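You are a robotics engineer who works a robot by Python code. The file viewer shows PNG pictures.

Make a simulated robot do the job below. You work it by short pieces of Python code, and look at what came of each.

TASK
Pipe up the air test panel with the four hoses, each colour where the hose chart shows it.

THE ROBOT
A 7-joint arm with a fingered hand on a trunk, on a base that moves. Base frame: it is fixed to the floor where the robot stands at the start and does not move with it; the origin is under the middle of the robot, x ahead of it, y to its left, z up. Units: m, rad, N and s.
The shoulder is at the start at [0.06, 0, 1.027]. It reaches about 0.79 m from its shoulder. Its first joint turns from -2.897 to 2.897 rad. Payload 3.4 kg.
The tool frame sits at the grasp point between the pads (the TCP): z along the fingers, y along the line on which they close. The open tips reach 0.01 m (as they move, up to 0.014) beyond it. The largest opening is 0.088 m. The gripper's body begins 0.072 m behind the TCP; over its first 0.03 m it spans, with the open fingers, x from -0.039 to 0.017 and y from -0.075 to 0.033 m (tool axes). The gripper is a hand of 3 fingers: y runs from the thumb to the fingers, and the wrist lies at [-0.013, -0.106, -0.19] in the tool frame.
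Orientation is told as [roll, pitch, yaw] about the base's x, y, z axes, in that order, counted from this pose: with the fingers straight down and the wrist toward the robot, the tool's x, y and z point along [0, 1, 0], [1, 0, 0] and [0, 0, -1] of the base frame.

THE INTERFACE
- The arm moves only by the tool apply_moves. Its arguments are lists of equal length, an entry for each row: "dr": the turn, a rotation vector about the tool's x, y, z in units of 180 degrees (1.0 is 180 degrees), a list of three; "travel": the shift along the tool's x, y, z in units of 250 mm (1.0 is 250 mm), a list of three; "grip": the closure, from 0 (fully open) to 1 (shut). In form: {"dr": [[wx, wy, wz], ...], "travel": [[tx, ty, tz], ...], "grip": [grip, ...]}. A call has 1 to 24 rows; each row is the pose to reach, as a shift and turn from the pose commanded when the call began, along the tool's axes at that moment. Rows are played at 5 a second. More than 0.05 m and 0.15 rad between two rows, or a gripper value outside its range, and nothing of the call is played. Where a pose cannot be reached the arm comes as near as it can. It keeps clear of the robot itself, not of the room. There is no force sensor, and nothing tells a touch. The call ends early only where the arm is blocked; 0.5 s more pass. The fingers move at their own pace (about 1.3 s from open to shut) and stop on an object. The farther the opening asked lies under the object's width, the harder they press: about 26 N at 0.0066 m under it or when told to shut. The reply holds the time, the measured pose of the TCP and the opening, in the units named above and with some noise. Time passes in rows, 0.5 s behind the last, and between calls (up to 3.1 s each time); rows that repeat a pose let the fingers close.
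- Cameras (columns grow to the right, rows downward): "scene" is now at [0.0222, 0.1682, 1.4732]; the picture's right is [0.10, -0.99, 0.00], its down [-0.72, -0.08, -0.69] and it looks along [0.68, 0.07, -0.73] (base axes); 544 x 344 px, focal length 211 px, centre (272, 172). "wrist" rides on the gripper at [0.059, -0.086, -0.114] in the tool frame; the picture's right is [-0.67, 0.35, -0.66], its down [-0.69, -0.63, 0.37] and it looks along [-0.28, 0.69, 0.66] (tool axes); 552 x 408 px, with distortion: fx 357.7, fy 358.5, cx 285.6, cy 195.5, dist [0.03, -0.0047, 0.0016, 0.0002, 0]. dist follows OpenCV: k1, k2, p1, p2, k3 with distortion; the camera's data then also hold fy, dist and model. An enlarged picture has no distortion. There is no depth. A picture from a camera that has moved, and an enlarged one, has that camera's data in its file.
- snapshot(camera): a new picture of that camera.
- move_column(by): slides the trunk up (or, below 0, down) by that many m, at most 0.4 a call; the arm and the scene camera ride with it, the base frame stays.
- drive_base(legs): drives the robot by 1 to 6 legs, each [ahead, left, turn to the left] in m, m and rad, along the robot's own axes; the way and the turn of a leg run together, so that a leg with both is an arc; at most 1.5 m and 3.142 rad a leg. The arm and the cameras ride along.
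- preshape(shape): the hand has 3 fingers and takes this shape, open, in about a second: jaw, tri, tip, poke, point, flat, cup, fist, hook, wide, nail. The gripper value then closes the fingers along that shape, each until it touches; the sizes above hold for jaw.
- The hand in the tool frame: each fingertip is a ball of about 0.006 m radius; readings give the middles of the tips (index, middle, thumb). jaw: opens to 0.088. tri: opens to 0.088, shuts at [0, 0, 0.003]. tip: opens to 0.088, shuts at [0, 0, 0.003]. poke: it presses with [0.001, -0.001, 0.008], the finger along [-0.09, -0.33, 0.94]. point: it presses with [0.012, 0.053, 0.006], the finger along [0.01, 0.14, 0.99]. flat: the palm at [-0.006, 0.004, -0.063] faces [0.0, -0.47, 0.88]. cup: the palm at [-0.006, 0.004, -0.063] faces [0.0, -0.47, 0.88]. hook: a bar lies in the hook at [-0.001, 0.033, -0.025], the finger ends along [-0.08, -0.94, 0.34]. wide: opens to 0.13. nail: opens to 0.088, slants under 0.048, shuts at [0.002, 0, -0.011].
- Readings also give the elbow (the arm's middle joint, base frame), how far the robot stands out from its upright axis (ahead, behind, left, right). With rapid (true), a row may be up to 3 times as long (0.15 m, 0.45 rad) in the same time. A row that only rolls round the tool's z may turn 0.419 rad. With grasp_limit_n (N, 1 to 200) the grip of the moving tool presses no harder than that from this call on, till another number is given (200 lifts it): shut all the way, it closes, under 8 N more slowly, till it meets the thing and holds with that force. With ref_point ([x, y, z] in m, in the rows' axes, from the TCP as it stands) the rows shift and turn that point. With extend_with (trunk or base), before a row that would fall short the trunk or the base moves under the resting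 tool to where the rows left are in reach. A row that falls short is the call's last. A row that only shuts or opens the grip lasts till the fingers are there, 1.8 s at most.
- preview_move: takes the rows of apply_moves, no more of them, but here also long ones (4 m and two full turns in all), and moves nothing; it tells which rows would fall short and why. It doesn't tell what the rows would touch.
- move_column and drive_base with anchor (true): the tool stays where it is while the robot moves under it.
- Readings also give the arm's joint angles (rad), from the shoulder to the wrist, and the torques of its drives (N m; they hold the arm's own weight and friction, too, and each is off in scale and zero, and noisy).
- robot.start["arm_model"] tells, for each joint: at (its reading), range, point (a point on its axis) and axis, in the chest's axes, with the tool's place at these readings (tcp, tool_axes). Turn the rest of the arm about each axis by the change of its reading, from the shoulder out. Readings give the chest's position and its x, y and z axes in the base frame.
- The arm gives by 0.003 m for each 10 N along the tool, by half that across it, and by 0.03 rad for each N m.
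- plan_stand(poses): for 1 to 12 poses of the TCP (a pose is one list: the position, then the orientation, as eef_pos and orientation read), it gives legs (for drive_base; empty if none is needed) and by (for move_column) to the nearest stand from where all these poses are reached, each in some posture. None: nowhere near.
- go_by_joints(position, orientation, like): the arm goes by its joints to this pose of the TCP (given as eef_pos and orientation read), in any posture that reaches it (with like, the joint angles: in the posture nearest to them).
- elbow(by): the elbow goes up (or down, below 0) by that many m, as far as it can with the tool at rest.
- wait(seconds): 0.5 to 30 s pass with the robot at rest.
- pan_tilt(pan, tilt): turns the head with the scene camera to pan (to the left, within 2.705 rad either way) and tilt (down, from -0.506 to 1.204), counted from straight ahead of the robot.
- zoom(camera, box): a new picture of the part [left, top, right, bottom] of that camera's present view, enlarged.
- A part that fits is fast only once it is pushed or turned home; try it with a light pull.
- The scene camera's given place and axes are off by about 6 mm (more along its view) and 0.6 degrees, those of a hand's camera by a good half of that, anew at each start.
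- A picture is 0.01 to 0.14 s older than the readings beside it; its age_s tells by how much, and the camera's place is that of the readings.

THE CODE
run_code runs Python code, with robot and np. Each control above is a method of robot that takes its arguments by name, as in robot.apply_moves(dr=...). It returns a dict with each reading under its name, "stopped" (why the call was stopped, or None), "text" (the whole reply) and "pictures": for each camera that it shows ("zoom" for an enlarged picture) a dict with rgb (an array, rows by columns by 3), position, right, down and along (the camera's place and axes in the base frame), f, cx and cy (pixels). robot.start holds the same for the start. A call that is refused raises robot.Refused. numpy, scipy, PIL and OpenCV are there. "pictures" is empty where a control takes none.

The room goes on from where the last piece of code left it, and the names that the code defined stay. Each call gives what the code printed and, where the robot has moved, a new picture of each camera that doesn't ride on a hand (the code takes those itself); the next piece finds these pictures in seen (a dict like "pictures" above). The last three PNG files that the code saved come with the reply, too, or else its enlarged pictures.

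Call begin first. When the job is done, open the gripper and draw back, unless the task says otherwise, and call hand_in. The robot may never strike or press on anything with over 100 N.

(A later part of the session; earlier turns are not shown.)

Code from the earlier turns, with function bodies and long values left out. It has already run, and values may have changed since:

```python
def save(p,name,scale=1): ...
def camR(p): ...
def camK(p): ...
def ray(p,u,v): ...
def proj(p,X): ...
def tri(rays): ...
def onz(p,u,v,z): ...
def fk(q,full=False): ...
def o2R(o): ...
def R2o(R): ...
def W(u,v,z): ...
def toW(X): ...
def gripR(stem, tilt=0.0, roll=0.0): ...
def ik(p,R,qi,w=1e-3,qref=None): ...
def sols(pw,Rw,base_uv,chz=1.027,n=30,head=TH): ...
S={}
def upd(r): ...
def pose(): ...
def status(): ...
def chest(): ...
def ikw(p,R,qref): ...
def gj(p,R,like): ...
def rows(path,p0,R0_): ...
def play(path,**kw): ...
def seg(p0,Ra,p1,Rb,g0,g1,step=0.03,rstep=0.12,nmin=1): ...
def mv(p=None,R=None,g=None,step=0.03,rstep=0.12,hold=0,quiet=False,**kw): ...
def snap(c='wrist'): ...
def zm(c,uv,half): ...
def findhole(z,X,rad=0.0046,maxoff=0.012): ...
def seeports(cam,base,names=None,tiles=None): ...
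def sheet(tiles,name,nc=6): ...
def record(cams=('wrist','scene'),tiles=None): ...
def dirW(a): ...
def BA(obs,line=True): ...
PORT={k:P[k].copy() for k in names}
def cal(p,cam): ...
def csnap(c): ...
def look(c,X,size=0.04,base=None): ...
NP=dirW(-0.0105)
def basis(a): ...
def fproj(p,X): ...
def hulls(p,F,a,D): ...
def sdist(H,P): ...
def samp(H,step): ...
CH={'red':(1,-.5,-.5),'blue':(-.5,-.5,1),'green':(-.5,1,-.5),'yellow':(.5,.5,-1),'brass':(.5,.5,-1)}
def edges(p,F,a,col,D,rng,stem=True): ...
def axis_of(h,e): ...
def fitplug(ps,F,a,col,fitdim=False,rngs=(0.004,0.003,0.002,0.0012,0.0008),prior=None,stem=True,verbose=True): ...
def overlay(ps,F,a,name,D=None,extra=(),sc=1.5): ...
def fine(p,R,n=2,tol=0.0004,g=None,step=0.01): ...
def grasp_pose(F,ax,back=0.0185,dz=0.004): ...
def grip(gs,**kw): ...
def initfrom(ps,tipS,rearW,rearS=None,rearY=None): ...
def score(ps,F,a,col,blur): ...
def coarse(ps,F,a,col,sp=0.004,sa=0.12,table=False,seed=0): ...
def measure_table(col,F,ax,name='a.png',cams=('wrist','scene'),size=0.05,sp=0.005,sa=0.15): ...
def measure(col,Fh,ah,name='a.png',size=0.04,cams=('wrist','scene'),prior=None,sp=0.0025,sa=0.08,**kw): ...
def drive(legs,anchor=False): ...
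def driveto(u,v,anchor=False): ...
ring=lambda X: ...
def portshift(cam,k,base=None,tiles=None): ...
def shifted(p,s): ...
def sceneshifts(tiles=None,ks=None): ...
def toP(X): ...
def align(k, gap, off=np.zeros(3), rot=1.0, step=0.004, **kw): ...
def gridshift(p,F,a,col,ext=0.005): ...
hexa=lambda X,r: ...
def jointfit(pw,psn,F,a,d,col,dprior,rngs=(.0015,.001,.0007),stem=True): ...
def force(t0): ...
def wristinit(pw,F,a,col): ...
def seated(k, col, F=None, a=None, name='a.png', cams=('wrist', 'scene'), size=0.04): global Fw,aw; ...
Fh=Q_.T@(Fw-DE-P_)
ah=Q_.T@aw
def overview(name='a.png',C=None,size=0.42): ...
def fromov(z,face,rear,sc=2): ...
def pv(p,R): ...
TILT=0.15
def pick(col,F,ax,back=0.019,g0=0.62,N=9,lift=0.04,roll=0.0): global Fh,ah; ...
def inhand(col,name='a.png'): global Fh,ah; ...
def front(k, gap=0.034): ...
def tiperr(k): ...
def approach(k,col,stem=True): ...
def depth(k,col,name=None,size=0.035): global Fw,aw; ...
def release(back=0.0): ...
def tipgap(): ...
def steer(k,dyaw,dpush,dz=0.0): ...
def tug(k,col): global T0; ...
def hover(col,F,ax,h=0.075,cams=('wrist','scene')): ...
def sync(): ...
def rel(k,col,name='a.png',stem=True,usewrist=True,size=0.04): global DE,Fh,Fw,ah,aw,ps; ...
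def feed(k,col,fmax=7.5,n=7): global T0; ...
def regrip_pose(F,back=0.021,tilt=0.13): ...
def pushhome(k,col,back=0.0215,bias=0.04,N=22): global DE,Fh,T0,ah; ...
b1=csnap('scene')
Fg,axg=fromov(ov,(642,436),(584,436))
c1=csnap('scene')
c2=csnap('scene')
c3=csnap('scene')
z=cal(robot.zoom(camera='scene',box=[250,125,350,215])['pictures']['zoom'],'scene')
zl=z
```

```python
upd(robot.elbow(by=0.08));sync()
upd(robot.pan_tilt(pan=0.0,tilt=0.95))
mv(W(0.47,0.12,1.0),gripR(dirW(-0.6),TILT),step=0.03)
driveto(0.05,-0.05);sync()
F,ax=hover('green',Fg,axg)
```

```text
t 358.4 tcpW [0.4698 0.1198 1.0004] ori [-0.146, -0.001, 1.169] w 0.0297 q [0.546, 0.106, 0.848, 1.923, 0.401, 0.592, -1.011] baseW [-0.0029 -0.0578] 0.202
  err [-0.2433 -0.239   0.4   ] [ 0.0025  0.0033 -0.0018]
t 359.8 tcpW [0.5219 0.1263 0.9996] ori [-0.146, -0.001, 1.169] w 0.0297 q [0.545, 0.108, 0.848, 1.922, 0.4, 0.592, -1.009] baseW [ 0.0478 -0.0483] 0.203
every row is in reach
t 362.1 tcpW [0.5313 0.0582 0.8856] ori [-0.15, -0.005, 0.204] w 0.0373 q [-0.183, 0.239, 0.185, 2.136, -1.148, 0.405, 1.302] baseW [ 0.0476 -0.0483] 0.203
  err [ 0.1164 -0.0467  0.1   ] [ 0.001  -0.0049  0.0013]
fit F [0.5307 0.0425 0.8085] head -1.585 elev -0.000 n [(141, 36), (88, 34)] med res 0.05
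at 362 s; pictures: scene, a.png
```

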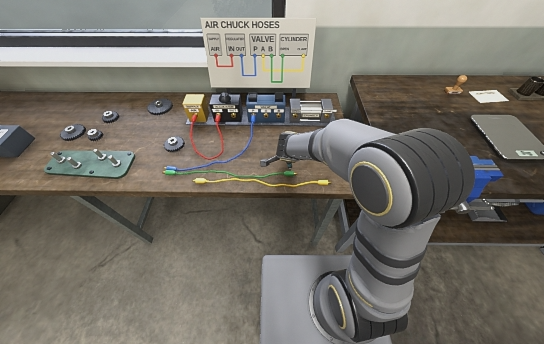

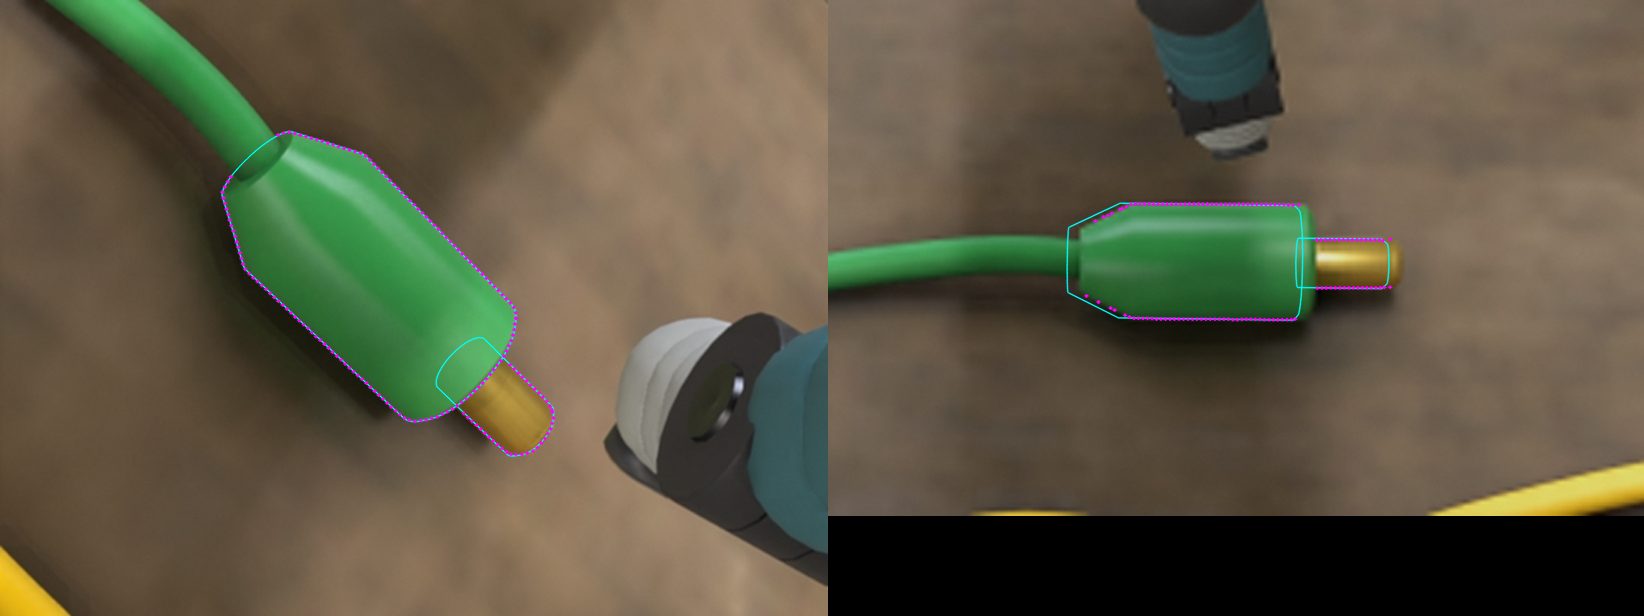

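```python
pick('green',F,ax,g0=0.64);sync()
mv(W(0.57,0.0,0.865),gripR(dirW(-1.1),TILT),step=0.015,rstep=0.06)
mv(W(0.59,-0.03,0.865),gripR(NP,TILT),step=0.015,rstep=0.07);print(toW(S['elbow']))
```

```text
t 363.8 tcpW [0.5302 0.0623 0.8259] ori [-0.152, 0.004, 0.187] w 0.0333 q [-0.293, 0.412, 0.087, 2.136, -1.529, 0.374, 1.74] baseW [ 0.0477 -0.0482] 0.203
  err [ 0.2721  0.7488 -0.2118] [-0.0027  0.0036  0.0012]
t 365.8 tcpW [0.5313 0.0618 0.8109] ori [-0.15, 0.001, 0.187] w 0.0333 q [-0.305, 0.459, 0.07, 2.133, -1.649, 0.37, 1.869] baseW [ 0.0477 -0.0482] 0.203
  err [1.2906 0.2362 0.7882] [-0.0002  0.001   0.0012]
w 0.0179 [[0.0049, 0.0135, 0.0026], [-0.0097, 0.015, 0.003], [0.0011, -0.0117, 0.0025]]
t 369.3 tcpW [0.5313 0.0616 0.8502] ori [-0.151, 0.001, 0.187] w 0.0178 q [-0.264, 0.342, 0.115, 2.138, -1.368, 0.386, 1.564] baseW [ 0.0477 -0.0482] 0.203
  err [-0.0267  0.695   0.7764] [-0.0029  0.0026  0.0021]
[[0.0049, 0.0135, 0.0026], [-0.0097, 0.015, 0.003], [0.0007, -0.0129, 0.002]]
in hand [-0.0222  0.002   0.0082] [-0.9933  0.0015  0.1158]
t 371.6 tcpW [ 0.5706 -0.0009  0.8651] ori [-0.148, -0.008, 0.669] w 0.0179 q [0.688, 0.48, 0.794, 2.053, -0.984, 0.15, 0.354] baseW [ 0.0477 -0.0482] 0.203
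  err [ 0.5995 -0.8781  0.1   ] [ 0.0065 -0.005  -0.0018]
t 375.4 tcpW [ 0.5895 -0.0321  0.8629] ori [-0.155, -0.009, 1.76] w 0.0186 q [1.005, 1.381, 1.461, 1.471, -0.789, 1.107, -1.326] baseW [ 0.0476 -0.0483] 0.203
  err [-0.537  -2.1491 -2.1   ] [ 0.0098 -0.0032 -0.0003]
[ 0.2767 -0.2418  1.0753]
at 375 s; pictures: scene, a.png
```

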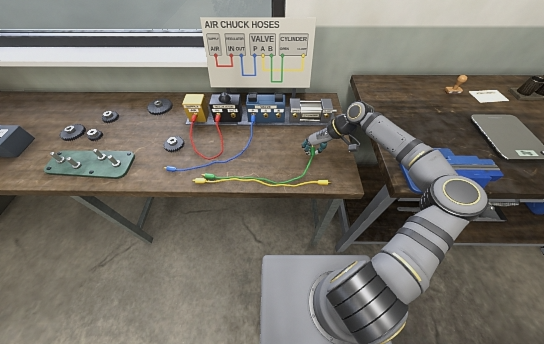

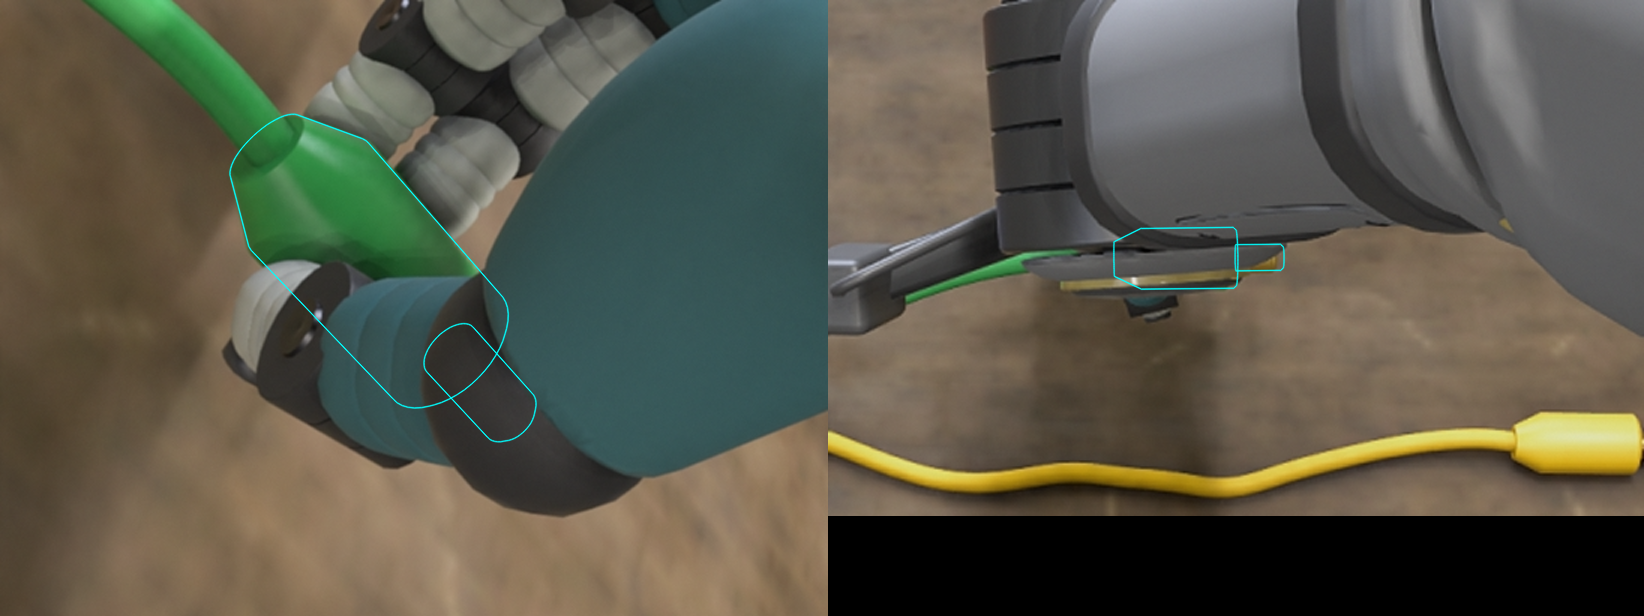

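```python
upd(robot.elbow(by=0.1));sync();print(toW(S['elbow']))
mv(W(0.565,-0.04,0.865),step=0.015,quiet=True)
driveto(0.195,-0.05);sync();print(toW(S['elbow']),S['stands out'])
tiles=[];SS=sceneshifts(tiles,['A','B','OPEN','CLAMP']);sheet(tiles,'a.png',4)
```

```text
[ 0.2878 -0.185   1.169 ]
t 378.9 tcpW [ 0.7135 -0.0409  0.867 ] ori [-0.155, -0.009, 1.758] w 0.0121 q [0.892, 0.866, 0.923, 1.599, 0.019, 0.909, -1.808] baseW [ 0.198  -0.0455] 0.198
[ 0.412  -0.1954  1.1841] [0.546, 0.28, 0.278, 0.278]
A [0.1523 0.8378 0.1941]
B [0.1592 0.6321 0.1314]
OPEN [0.2329 0.8545 0.0927]
at 379 s; pictures: scene, a.png
```

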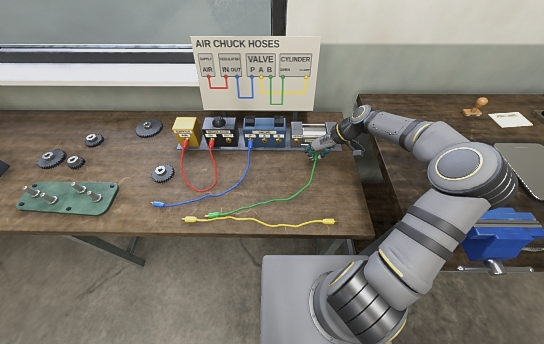

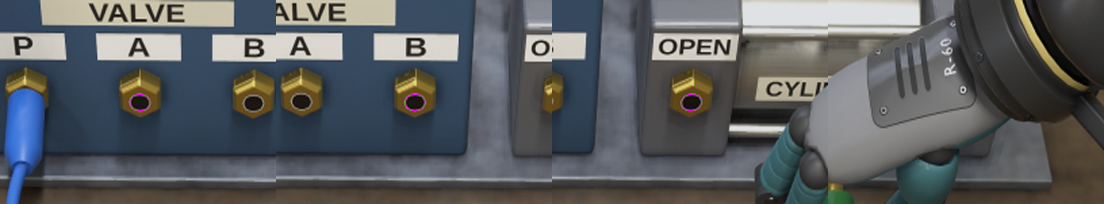

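```python
print(S['fingertips'],S['gripper_width'])
P_,Q_=pose();F=P_+Q_@Fh;a=Q_@ah
overlay([look('wrist',F-0.006*a,0.05),look('scene',F-0.006*a,0.045)],F,a,'a.png')
```

```text
[[0.0065, 0.0129, 0.0033], [-0.0088, 0.0135, 0.0042], [0.0011, -0.0121, 0.0019]] 0.0121
at 379 s; pictures: a.png
```

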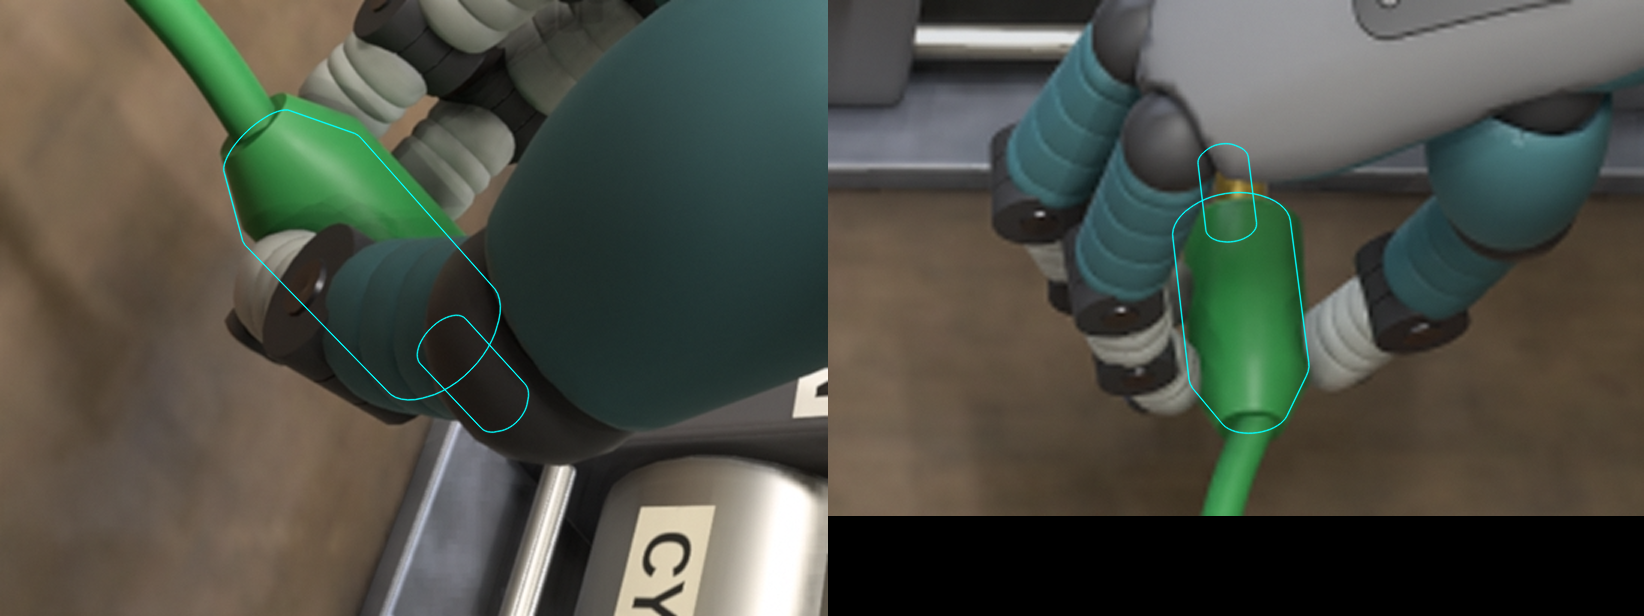

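```python
inhand('green','b.png')
p,R=front('OPEN');mv(p,R,step=0.01,hold=2)
DE=np.zeros(3);rel('OPEN','green',stem=False)
```

```text
in hand [-0.0203  0.002   0.0053] [-0.9969  0.0008  0.0786]
t 380.8 tcpW [0.7349 0.0216 0.8537] ori [-0.077, 0.004, 1.758] w 0.0135 q [0.651, 0.942, 0.852, 1.454, -0.01, 0.918, -1.646] baseW [ 0.1978 -0.0455] 0.198
  err [0.9494 0.8921 0.1332] [-0.0042  0.0009 -0.0015]
 n [(48, 0), (103, 0)] med 0.076 port seen armerr [0.09 0.64 0.61] hand [-0.0198  0.0008  0.0046] [-0.9993 -0.0359 -0.0042]
 TIP mm (in,left,up) [-33.59  -0.29   2.45] face [-47.53   0.24   1.31] axis [ 0.996 -0.038  0.081]
at 381 s; pictures: scene, b.png, a.png
```

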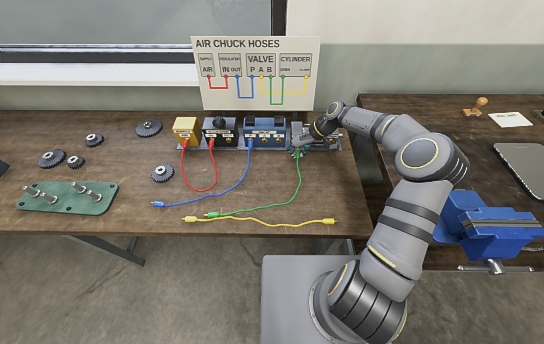

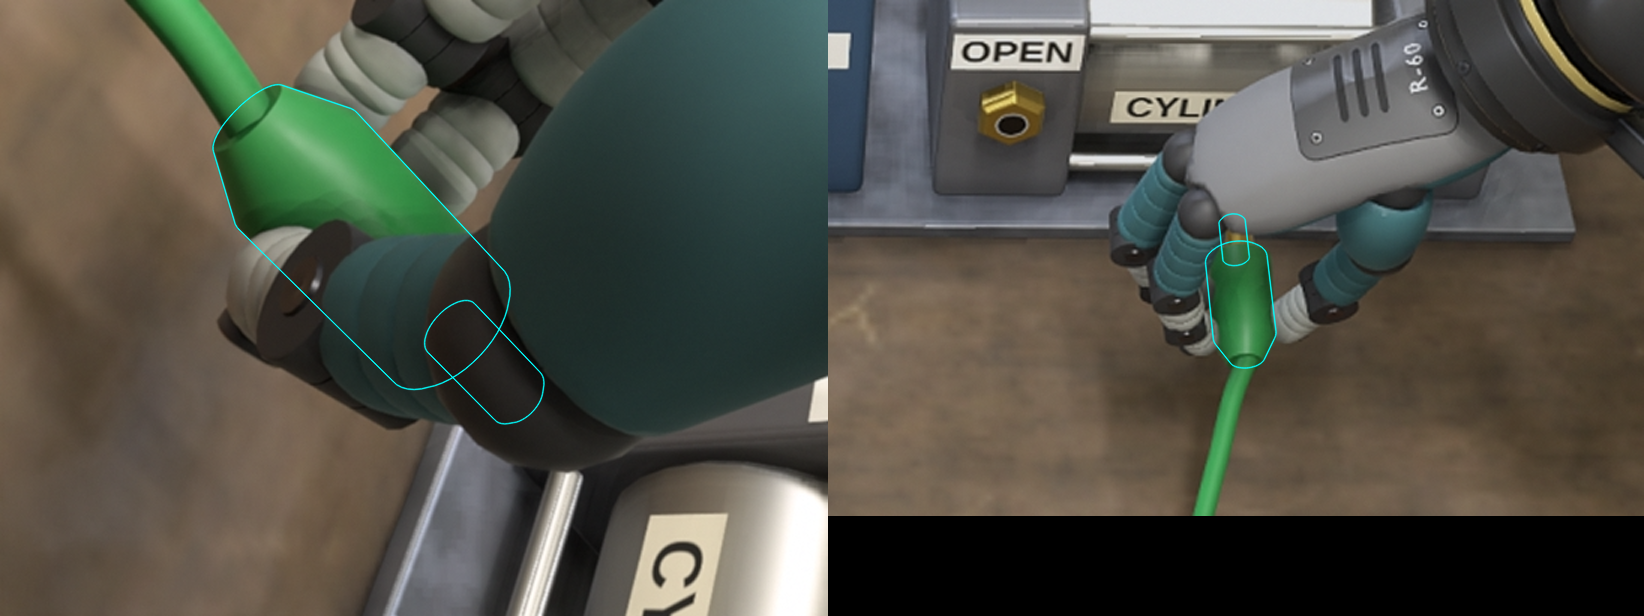

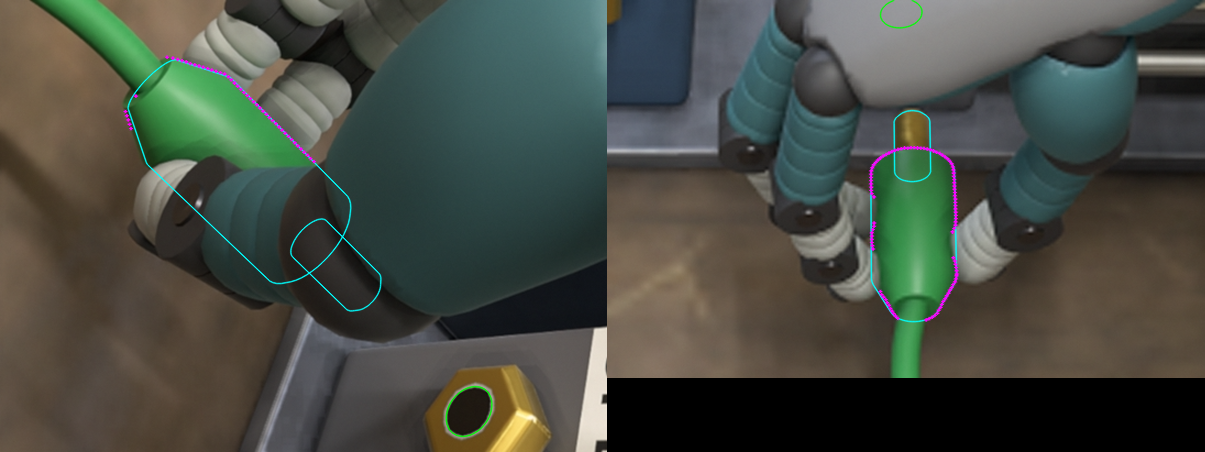

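```python
CH['green']=(-.8,1.6,-.8)
rel('OPEN','green')
approach('OPEN','green')
```

```text
n [(60, 0), (104, 29)] med 0.077 port seen armerr [0.18 0.7  0.54] hand [-0.0198  0.0008  0.0044] [-0.9993 -0.0346 -0.0168]
 TIP mm (in,left,up) [-33.6   -0.21   2.73] face [-47.53   0.3    1.42] axis [ 0.995 -0.037  0.094]
 n [(61, 0), (99, 22)] med 0.051 port seen armerr [ 0.38  0.44 -0.42] hand [-0.0196  0.0015  0.0042] [-0.9992 -0.0365  0.0189]
 TIP mm (in,left,up) [-27.14   0.05  -1.76] face [-41.14   0.19  -1.53] axis [ 1.    -0.01  -0.016]
 n [(65, 0), (101, 21)] med 0.049 no port armerr [0.72 0.65 0.06] hand [-0.0216  0.0009  0.0054] [-0.999  -0.0446  0.006 ]
 TIP mm (in,left,up) [-5.91 -0.2  -0.09] face [-19.91  -0.06  -0.17] axis [ 1.    -0.01   0.006]
 n [(64, 0), (99, 19)] med 0.087 no port armerr [-0.13  0.26 -0.4 ] hand [-0.0204  0.0015  0.0029] [-0.9987 -0.0421  0.0275]
 TIP mm (in,left,up) [-4.99  0.57  1.17] face [-18.98   0.67   1.38] axis [ 1.    -0.007 -0.015]
 n [(62, 0), (100, 18)] med 0.062 no port armerr [0.5  1.28 0.1 ] hand [-0.0178  0.0013  0.0021] [-0.9987 -0.0484  0.0136]
 TIP mm (in,left,up) [-3.77  0.06  1.07] face [-17.77   0.25   1.09] axis [ 1.    -0.014 -0.001]
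 n [(64, 0), (99, 19)] med 0.057 no port armerr [0.38 0.99 0.08] hand [-0.0195  0.0012  0.0039] [-0.9989 -0.0455  0.0147]
 TIP mm (in,left,up) [-2.32  0.24 -0.79] face [-16.32   0.39  -0.75] axis [ 1.    -0.011 -0.003]
t 386.1 tcpW [0.7664 0.0199 0.8527] ori [-0.012, 0.003, 1.795] w 0.0132 q [0.501, 1.084, 0.796, 1.122, -0.047, 1.131, -1.618] baseW [ 0.1979 -0.0455] 0.198
at 386 s; pictures: scene, c.png, b.png, a.png
```

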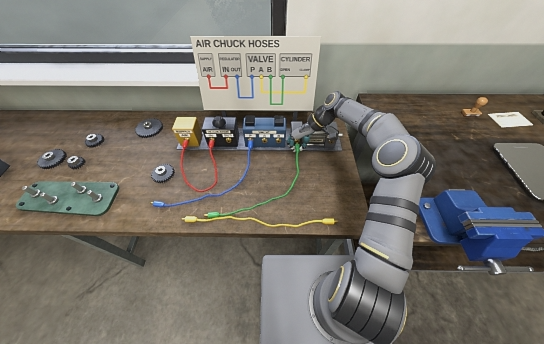

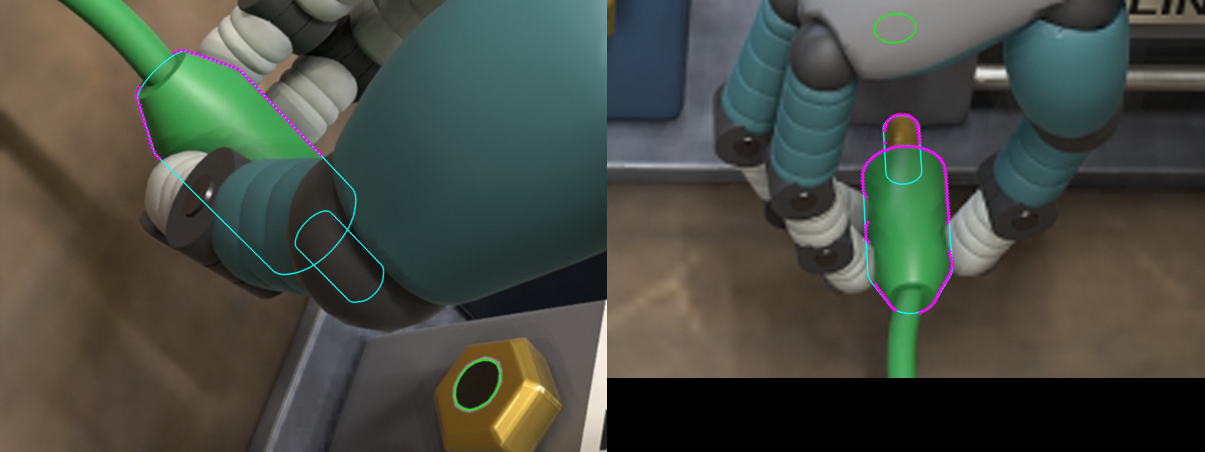

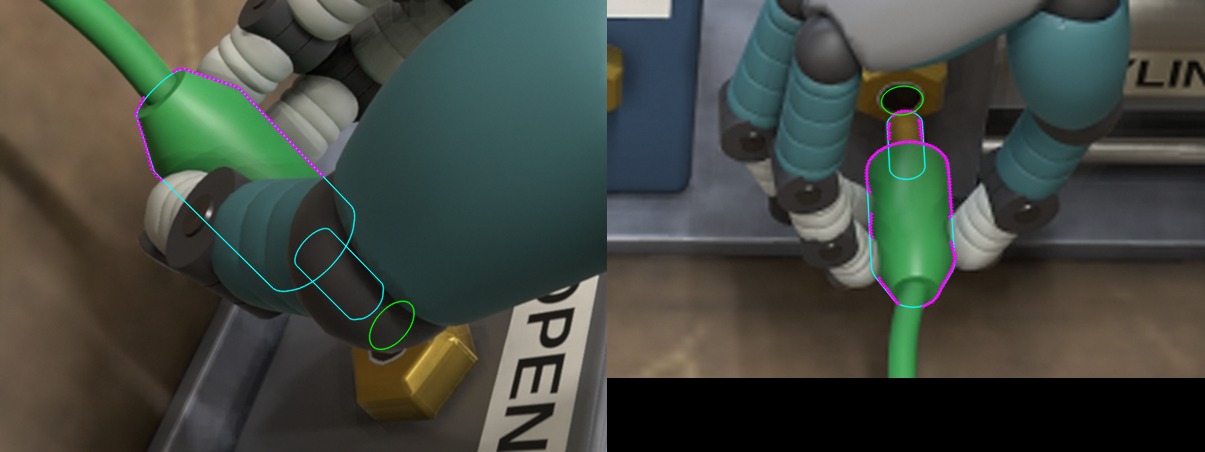

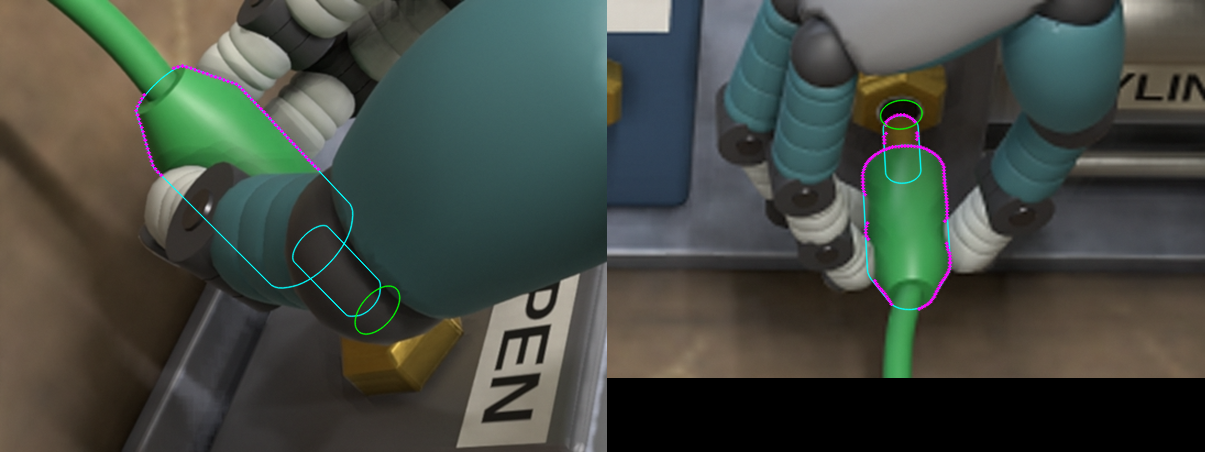

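```python
g=feed('OPEN','green')
if g>-0.009:
    release(0.001);g=depth('OPEN','green')
    if g>-0.0095:pushhome('OPEN','green')
```

```text
force [-0.3 -0.5  1.1]
  DEPTH face [-13.23   0.32   0.15] axis [ 1.    -0.017 -0.011] 98
tcp [0.7724 0.0192 0.8528] force [ 2.4 -0.6  0.3]
  DEPTH face [-10.2    0.11   0.02] axis [ 1.     0.001 -0.001] 99
tcp [0.775  0.0208 0.8526] force [ 4.2 -0.9  0.5]
  DEPTH face [-9.3   0.28 -0.11] axis [ 1.    -0.015  0.009] 100
tcp [0.7775 0.0214 0.8528] force [ 5.7 -1.   0.4]
  DEPTH face [-8.02  0.36  0.03] axis [ 1.    -0.02  -0.003] 99
tcp [0.7769 0.0186 0.852 ] force [ 6.1 -0.4  0.1]
  DEPTH face [-5.87  0.13 -0.02] axis [1.    0.003 0.002] 99
w 0.027 [[0.0049, 0.0197, 0.0027], [-0.0099, 0.019, 0.0032], [0.0004, -0.0199, 0.0022]]
  DEPTH face [-5.8  -0.01  0.01] axis [ 1.     0.016 -0.002] 126
t 395.2 tcpW [0.7766 0.0213 0.8504] ori [-0.132, 0.003, 1.755] w 0.027 q [0.557, 1.042, 0.82, 1.246, -0.04, 0.955, -1.663] baseW [ 0.1979 -0.0455] 0.198
  err [1.2387 1.0365 0.7866] [-0.0026 -0.0025 -0.0053]
w 0.017 [[0.0053, 0.012, 0.0024], [-0.01, 0.0122, 0.0031], [0.0011, -0.0125, 0.0024]]
  DEPTH face [-5.84  0.43 -0.06] axis [ 1.    -0.025  0.008] 110
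w 0.0126 [[0.003, 0.0115, 0.0033], [-0.0085, 0.0113, 0.0027], [0.0005, -0.0119, 0.0019]]
gap 0.0233 [ 1.3 -0.9  0.6]
  DEPTH face [-5.96  0.18 -0.05] axis [ 1.    -0.003  0.006] 99
room 0.0247 gap 0.0239 yawed 0.04 force [ 7.4 -1.7 -0.1] [0.0003, -0.0125, 0.002]  DEPTH face [-5.6  -0.07 -0.06] axis [1.    0.018 0.008] 99
room 0.0229 gap 0.0226 yawed 0.03 force [11.6 -3.1  0.8] [0.0022, -0.0109, 0.002]  DEPTH face [-4.15  0.62  0.02] axis [ 0.999 -0.045 -0.003] 104
room 0.0221 gap 0.0226 yawed 0.07 force [13.4 -2.   0.4] [0.0022, -0.0109, 0.002]  DEPTH face [-3.77  0.02  0.02] axis [ 1.     0.011 -0.004] 101
room 0.0187 gap 0.0225 yawed 0.06 force [13.8  0.1 -0.4] [0.0032, -0.0108, 0.0012]  DEPTH face [-3.57 -0.05 -0.02] axis [1.    0.027 0.003] 107
room 0.0166 gap 0.0227 yawed 0.03 force [15.2 -1.5  1.3] [0.0008, -0.0109, 0.0016]  DEPTH face [ 0.22  0.19 -0.  ] axis [ 1.     0.004 -0.   ] 105
room 0.0139 gap 0.0231 yawed 0.03 force [15.6 -0.2 -0.4] [0.0018, -0.0114, 0.0026]  DEPTH face [0.38 0.08 0.01] axis [ 1.     0.022 -0.007] 107
out of room
w 0.0263 [[0.0045, 0.0177, 0.0033], [-0.0091, 0.0195, 0.0027], [-0.0001, -0.019, 0.0027]]
  DEPTH face [0.33 0.04 0.01] axis [ 1.     0.021 -0.006] 125
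at 407 s; pictures: scene, c.png, a.png, b.png
```

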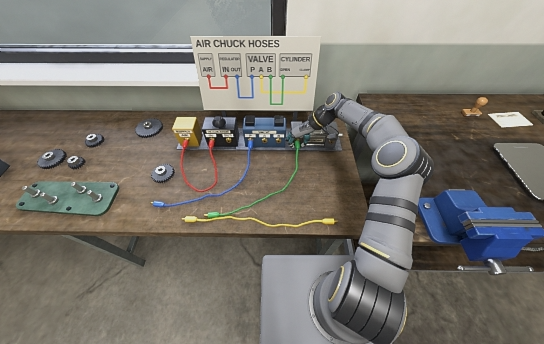

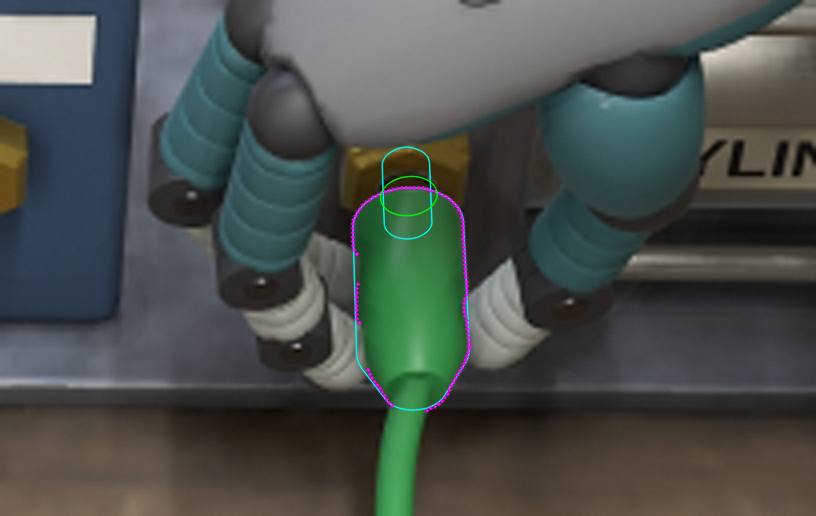

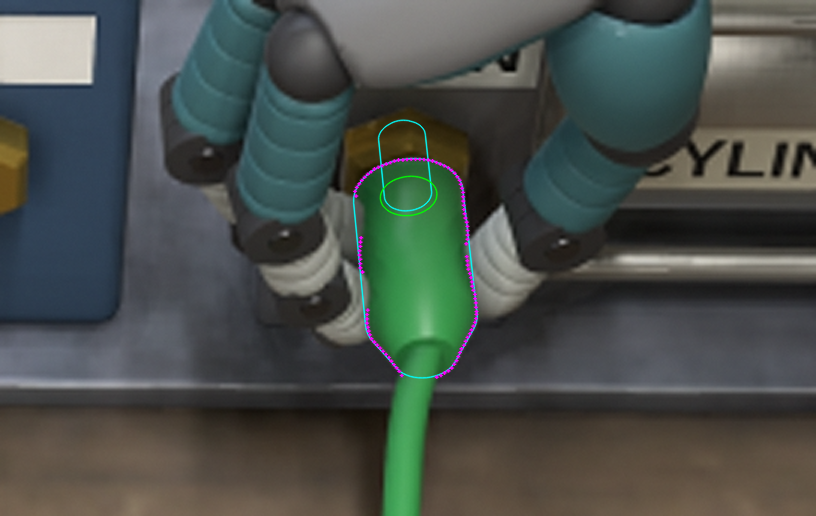

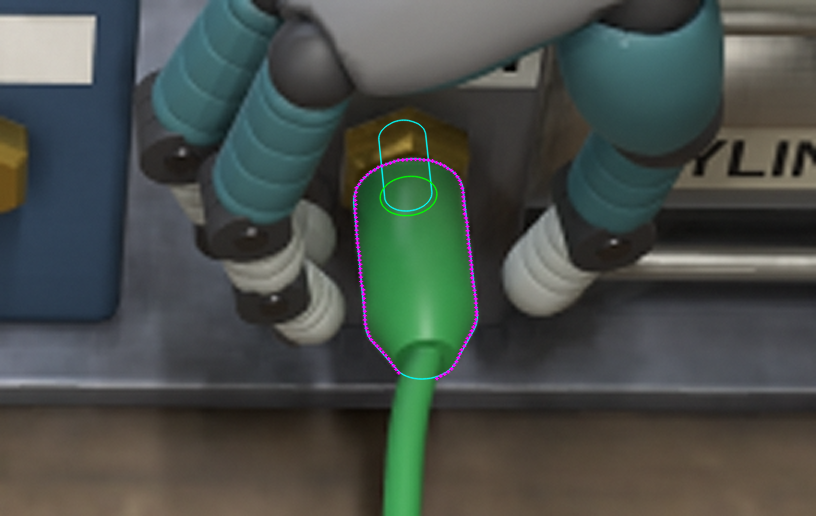

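```python
tug('OPEN','green');sync()
mv(W(0.62,0.0,0.99),step=0.03,quiet=True);print(toW(S['elbow']))
ov=overview(C=W(0.60,0.22,0.81),size=0.40)
```

```text
t 408.5 tcpW [0.7836 0.0205 0.8486] ori [-0.132, -0.002, 1.763] w 0.0267 q [0.534, 1.07, 0.813, 1.187, -0.042, 0.983, -1.669] baseW [ 0.1979 -0.0455] 0.198
  err [-1.0821  0.3315 -1.0134] [ 0.0023 -0.0016  0.0027]
w 0.0156 [[0.005, 0.0129, 0.0027], [-0.0094, 0.0126, 0.0027], [0.0, -0.0125, 0.0014]]
pull [-3.5 -0.8  1.8]
pull [-5.2 -0.7 -0. ]
  DEPTH face [ 0.42  0.32 -0.  ] axis [ 0.999 -0.042 -0.001] 122
w 0.0312 [[0.0048, 0.0211, 0.0026], [-0.009, 0.0207, 0.0033], [-0.0002, -0.0206, 0.0025]]
  DEPTH face [0.3  0.37 0.01] axis [ 0.999 -0.038 -0.01 ] 125
t 417.2 tcpW [0.718  0.0218 0.9496] ori [-0.134, 0.0, 1.759] w 0.0312 q [0.778, 0.698, 0.976, 1.538, 0.096, 1.011, -1.625] baseW [ 0.1979 -0.0455] 0.198
  err [ 0.6166  1.7396 -0.2267] [ 0.0005  0.001  -0.0015]
[ 0.3125 -0.1231  1.2732]
at 419 s; pictures: scene, b.png, a.png
```

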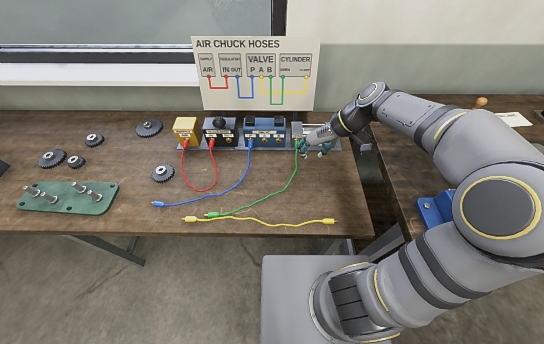

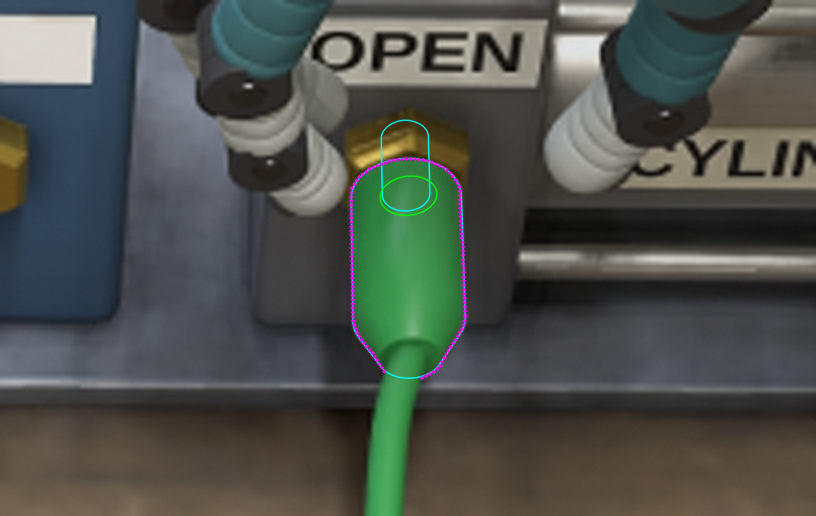

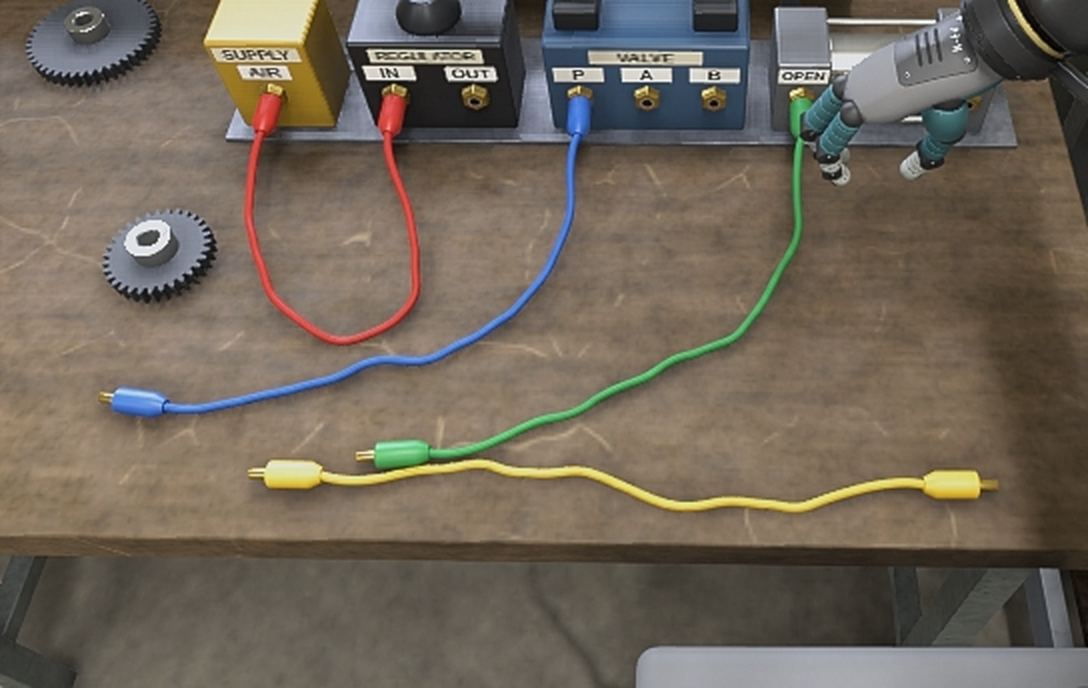

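```python
Fy,axy=fromov(ov,(979,486),(924,484))
driveto(0.01,-0.05);sync()
mv(W(0.48,-0.03,0.97),gripR(dirW(-0.6),TILT),step=0.03)
F,ax=hover('yellow',Fy,axy);print(toW(S['elbow']))
```

```text
F [ 0.4913 -0.0813  0.809 ] head -1.6067598690171239 len 0.03672039571375986
t 420.3 tcpW [ 0.4326 -0.0068  0.99  ] ori [-0.134, -0.003, 1.759] w 0.0312 q [1.372, 0.307, 1.34, 1.934, 0.405, 1.079, -1.841] baseW [ 0.0123 -0.0502] 0.204
t 421.7 tcpW [ 0.4808 -0.0292  0.9708] ori [-0.149, 0.003, 1.169] w 0.0312 q [1.309, 0.199, 1.222, 2.021, 0.508, 0.688, -1.489] baseW [ 0.0125 -0.0502] 0.202
  err [0.7827 0.8012 0.8   ] [-0.0024  0.0021 -0.0018]
every row is in reach
t 424.0 tcpW [ 0.4938 -0.0619  0.8866] ori [-0.151, -0.001, 0.168] w 0.0375 q [-0.131, 0.173, -0.108, 2.224, -0.953, 0.175, 0.915] baseW [ 0.0125 -0.0502] 0.204
  err [1.869  0.9586 1.1   ] [-0.0008 -0.0012  0.004 ]
fit F [ 0.4925 -0.0805  0.8078] head -1.575 elev 0.001 n [(76, 13), (139, 43)] med res 0.082
[ 0.152  -0.0454  1.282 ]
at 424 s; pictures: scene, a.png
```

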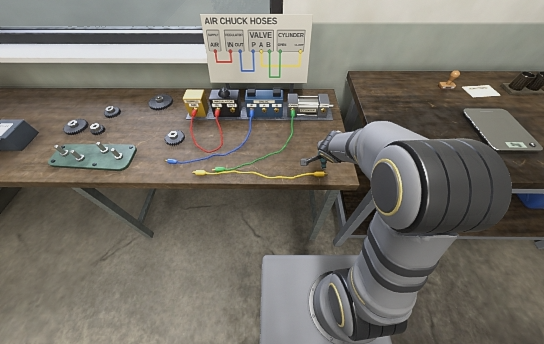

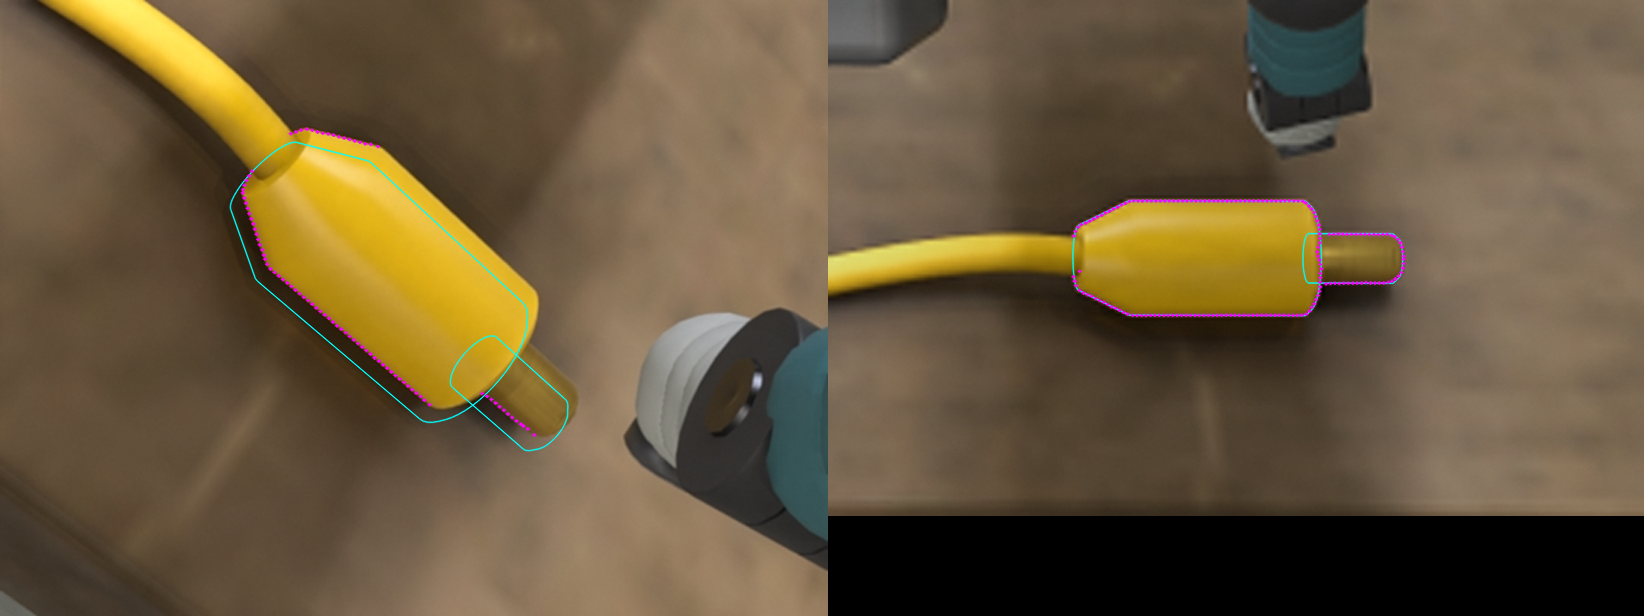

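```python
def measure_table(col,F,ax,name='a.png',cams=('wrist','scene'),size=0.05,sp=0.005,sa=0.15):
    out=[];pss=[]
    for c in cams:
        p=look(c,F-0.012*ax,size)
        F1,a1=coarse([p],F,ax,col,sp,sa,table=True)
        F1,a1,_=fitplug([p],F1,a1,col,rngs=(.002,.0012,.0008),prior=lambda F,a:np.r_[(F[2]-0.809)/0.0001,a[2]/0.003])
        if len(p['_E'][0])>70:out.append((F1,a1,2 if c=='wrist' else 1))
        pss.append(p)
    w=sum(o[2] for o in out);F=sum(o[0]*o[2] for o in out)/w;ax=sum(o[1]*o[2] for o in out);ax/=np.linalg.norm(ax)
    overlay(pss,F,ax,name,sc=1.1);return F,ax,pss
F,ax,_=measure_table('yellow',F,ax,'b.png',sp=0.002,sa=0.05)
pick('yellow',F,ax,g0=0.62,back=0.018);sync()
```

```text
fit F [ 0.4941 -0.0802  0.809 ] head -1.574 elev -0.000 n [(143, 35)] med res 0.054
fit F [ 0.4916 -0.0802  0.809 ] head -1.574 elev -0.000 n [(138, 42)] med res 0.036
t 426.6 tcpW [ 0.4924 -0.0616  0.8267] ori [-0.147, 0.0, 0.197] w 0.035 q [-0.857, 0.532, -0.895, 2.241, -1.058, -0.211, 1.237] baseW [ 0.0125 -0.0502] 0.204
  err [0.0172 0.5401 0.0988] [0.0029 0.0006 0.0004]
t 429.3 tcpW [ 0.4912 -0.0629  0.811 ] ori [-0.156, 0.002, 0.198] w 0.0345 q [-0.885, 0.623, -0.922, 2.243, -0.956, -0.276, 1.189] baseW [ 0.0125 -0.0502] 0.202
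  err [-1.1629 -0.7512  0.3988] [-0.0063  0.0008  0.0014]
w 0.017 [[0.0051, 0.0133, 0.0027], [-0.0084, 0.0154, 0.0031], [-0.0004, -0.0118, 0.0019]]
t 433.6 tcpW [ 0.49   -0.0629  0.8501] ori [-0.158, 0.003, 0.198] w 0.017 q [-0.723, 0.356, -0.745, 2.246, -1.375, -0.061, 1.433] baseW [ 0.0125 -0.0502] 0.204
  err [ 0.2079 -0.0773 -0.1024] [-0.0061  0.0004  0.0016]
[[0.0051, 0.0133, 0.0027], [-0.0084, 0.0154, 0.0031], [-0.0004, -0.0118, 0.0019]]
in hand [-0.0179  0.002   0.0037] [-0.9974  0.0039  0.0726]
at 434 s; pictures: scene, b.png, a.png
```

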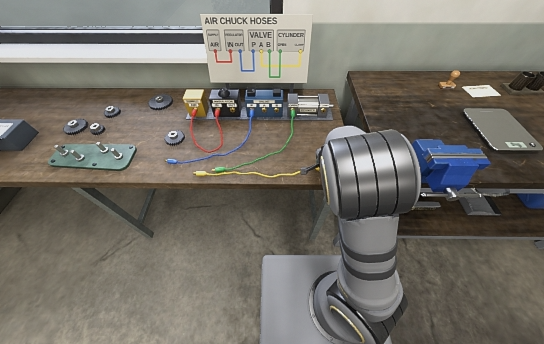

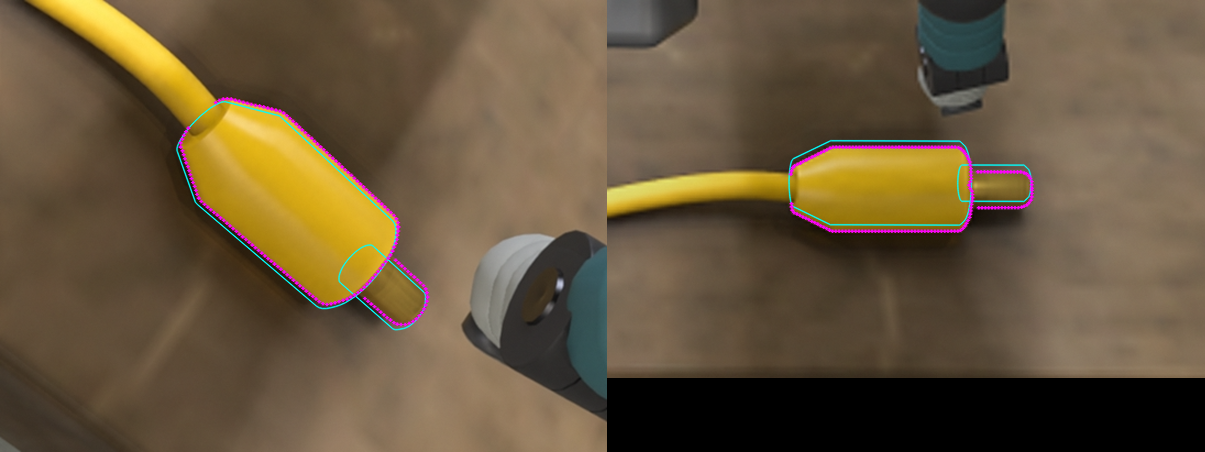

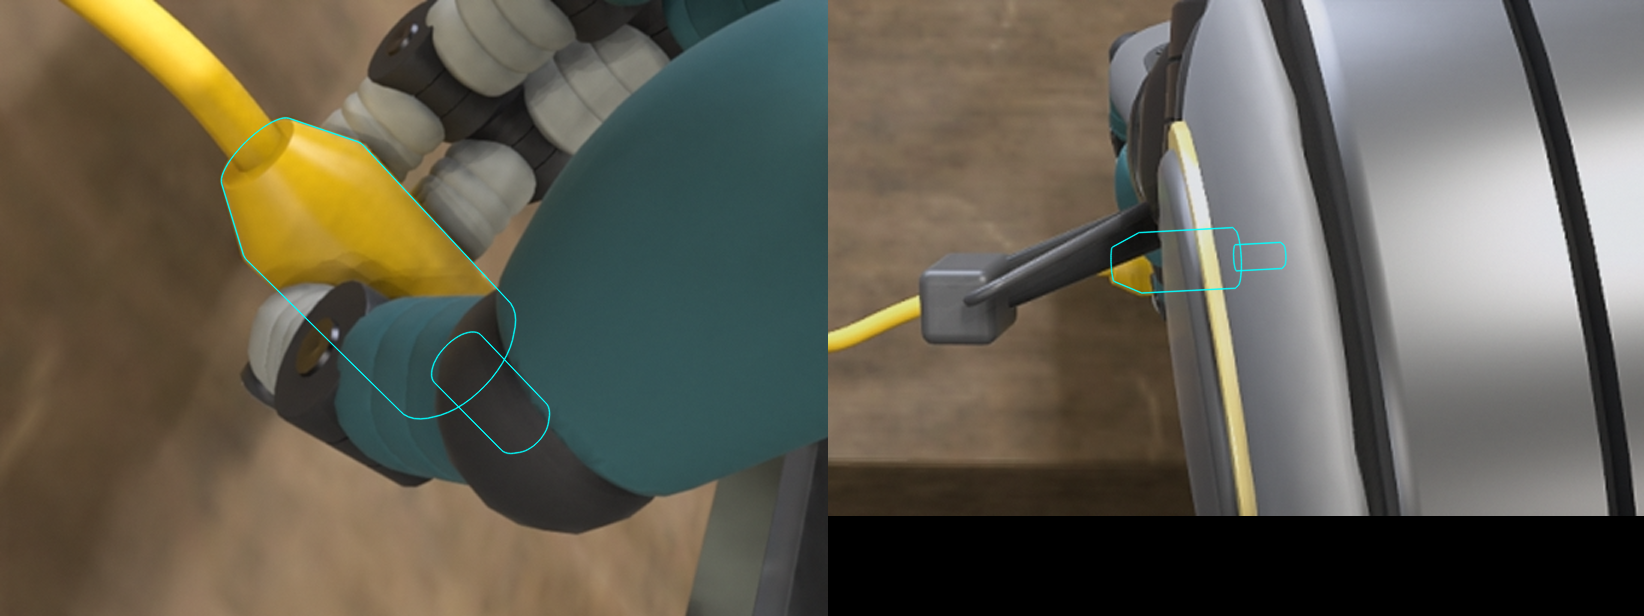

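```python
for (u,v,h) in [(0.51,-0.075,-1.3),(0.53,-0.085,-0.9),(0.54,-0.09,-0.45),(0.54,-0.09,-0.01)]:
    p,R=W(u,v,0.868),gripR(dirW(h),TILT)
    if not pv(p,R):break
    mv(p,R,step=0.012,rstep=0.06);print('elbow',toW(S['elbow']))
inhand('yellow')
```

```text
every row is in reach
t 435.0 tcpW [ 0.511  -0.0766  0.8677] ori [-0.148, -0.004, 0.464] w 0.0171 q [-0.539, 0.353, -0.703, 2.159, -1.648, -0.305, 1.393] baseW [ 0.0125 -0.0502] 0.204
  err [ 0.9592 -1.6396 -0.3   ] [ 0.0036 -0.0027 -0.0068]
elbow [ 0.1807 -0.0117  1.264 ]
every row is in reach
t 436.9 tcpW [ 0.5307 -0.0858  0.8677] ori [-0.146, -0.002, 0.868] w 0.0153 q [-0.354, 0.496, -0.675, 1.969, -1.752, -0.693, 1.138] baseW [ 0.0125 -0.0502] 0.204
  err [ 0.7433 -0.7517 -0.3   ] [ 0.0041  0.0018 -0.0028]
elbow [ 0.2177 -0.02    1.2452]
every row is in reach
t 439.1 tcpW [ 0.541  -0.0921  0.8676] ori [-0.149, -0.001, 1.315] w 0.014 q [-0.19, 0.651, -0.625, 1.719, -1.897, -1.058, 0.909] baseW [ 0.0125 -0.0502] 0.204
  err [ 0.9836 -2.113  -0.4   ] [ 0.0012  0.0007 -0.0058]
elbow [ 0.2531 -0.0374  1.2199]
every row is in reach
t 441.0 tcpW [ 0.5412 -0.0906  0.8682] ori [-0.152, -0.007, 1.76] w 0.0142 q [-0.082, 0.798, -0.569, 1.452, -2.049, -1.363, 0.7] baseW [ 0.0125 -0.0502] 0.204
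  err [ 1.1836 -0.623   0.2   ] [ 0.0073 -0.0006 -0.0008]
elbow [ 0.281  -0.0536  1.1907]
in hand [-0.0168  0.0021  0.0039] [-0.998   0.0039  0.0627]
at 441 s; pictures: scene, a.png
```

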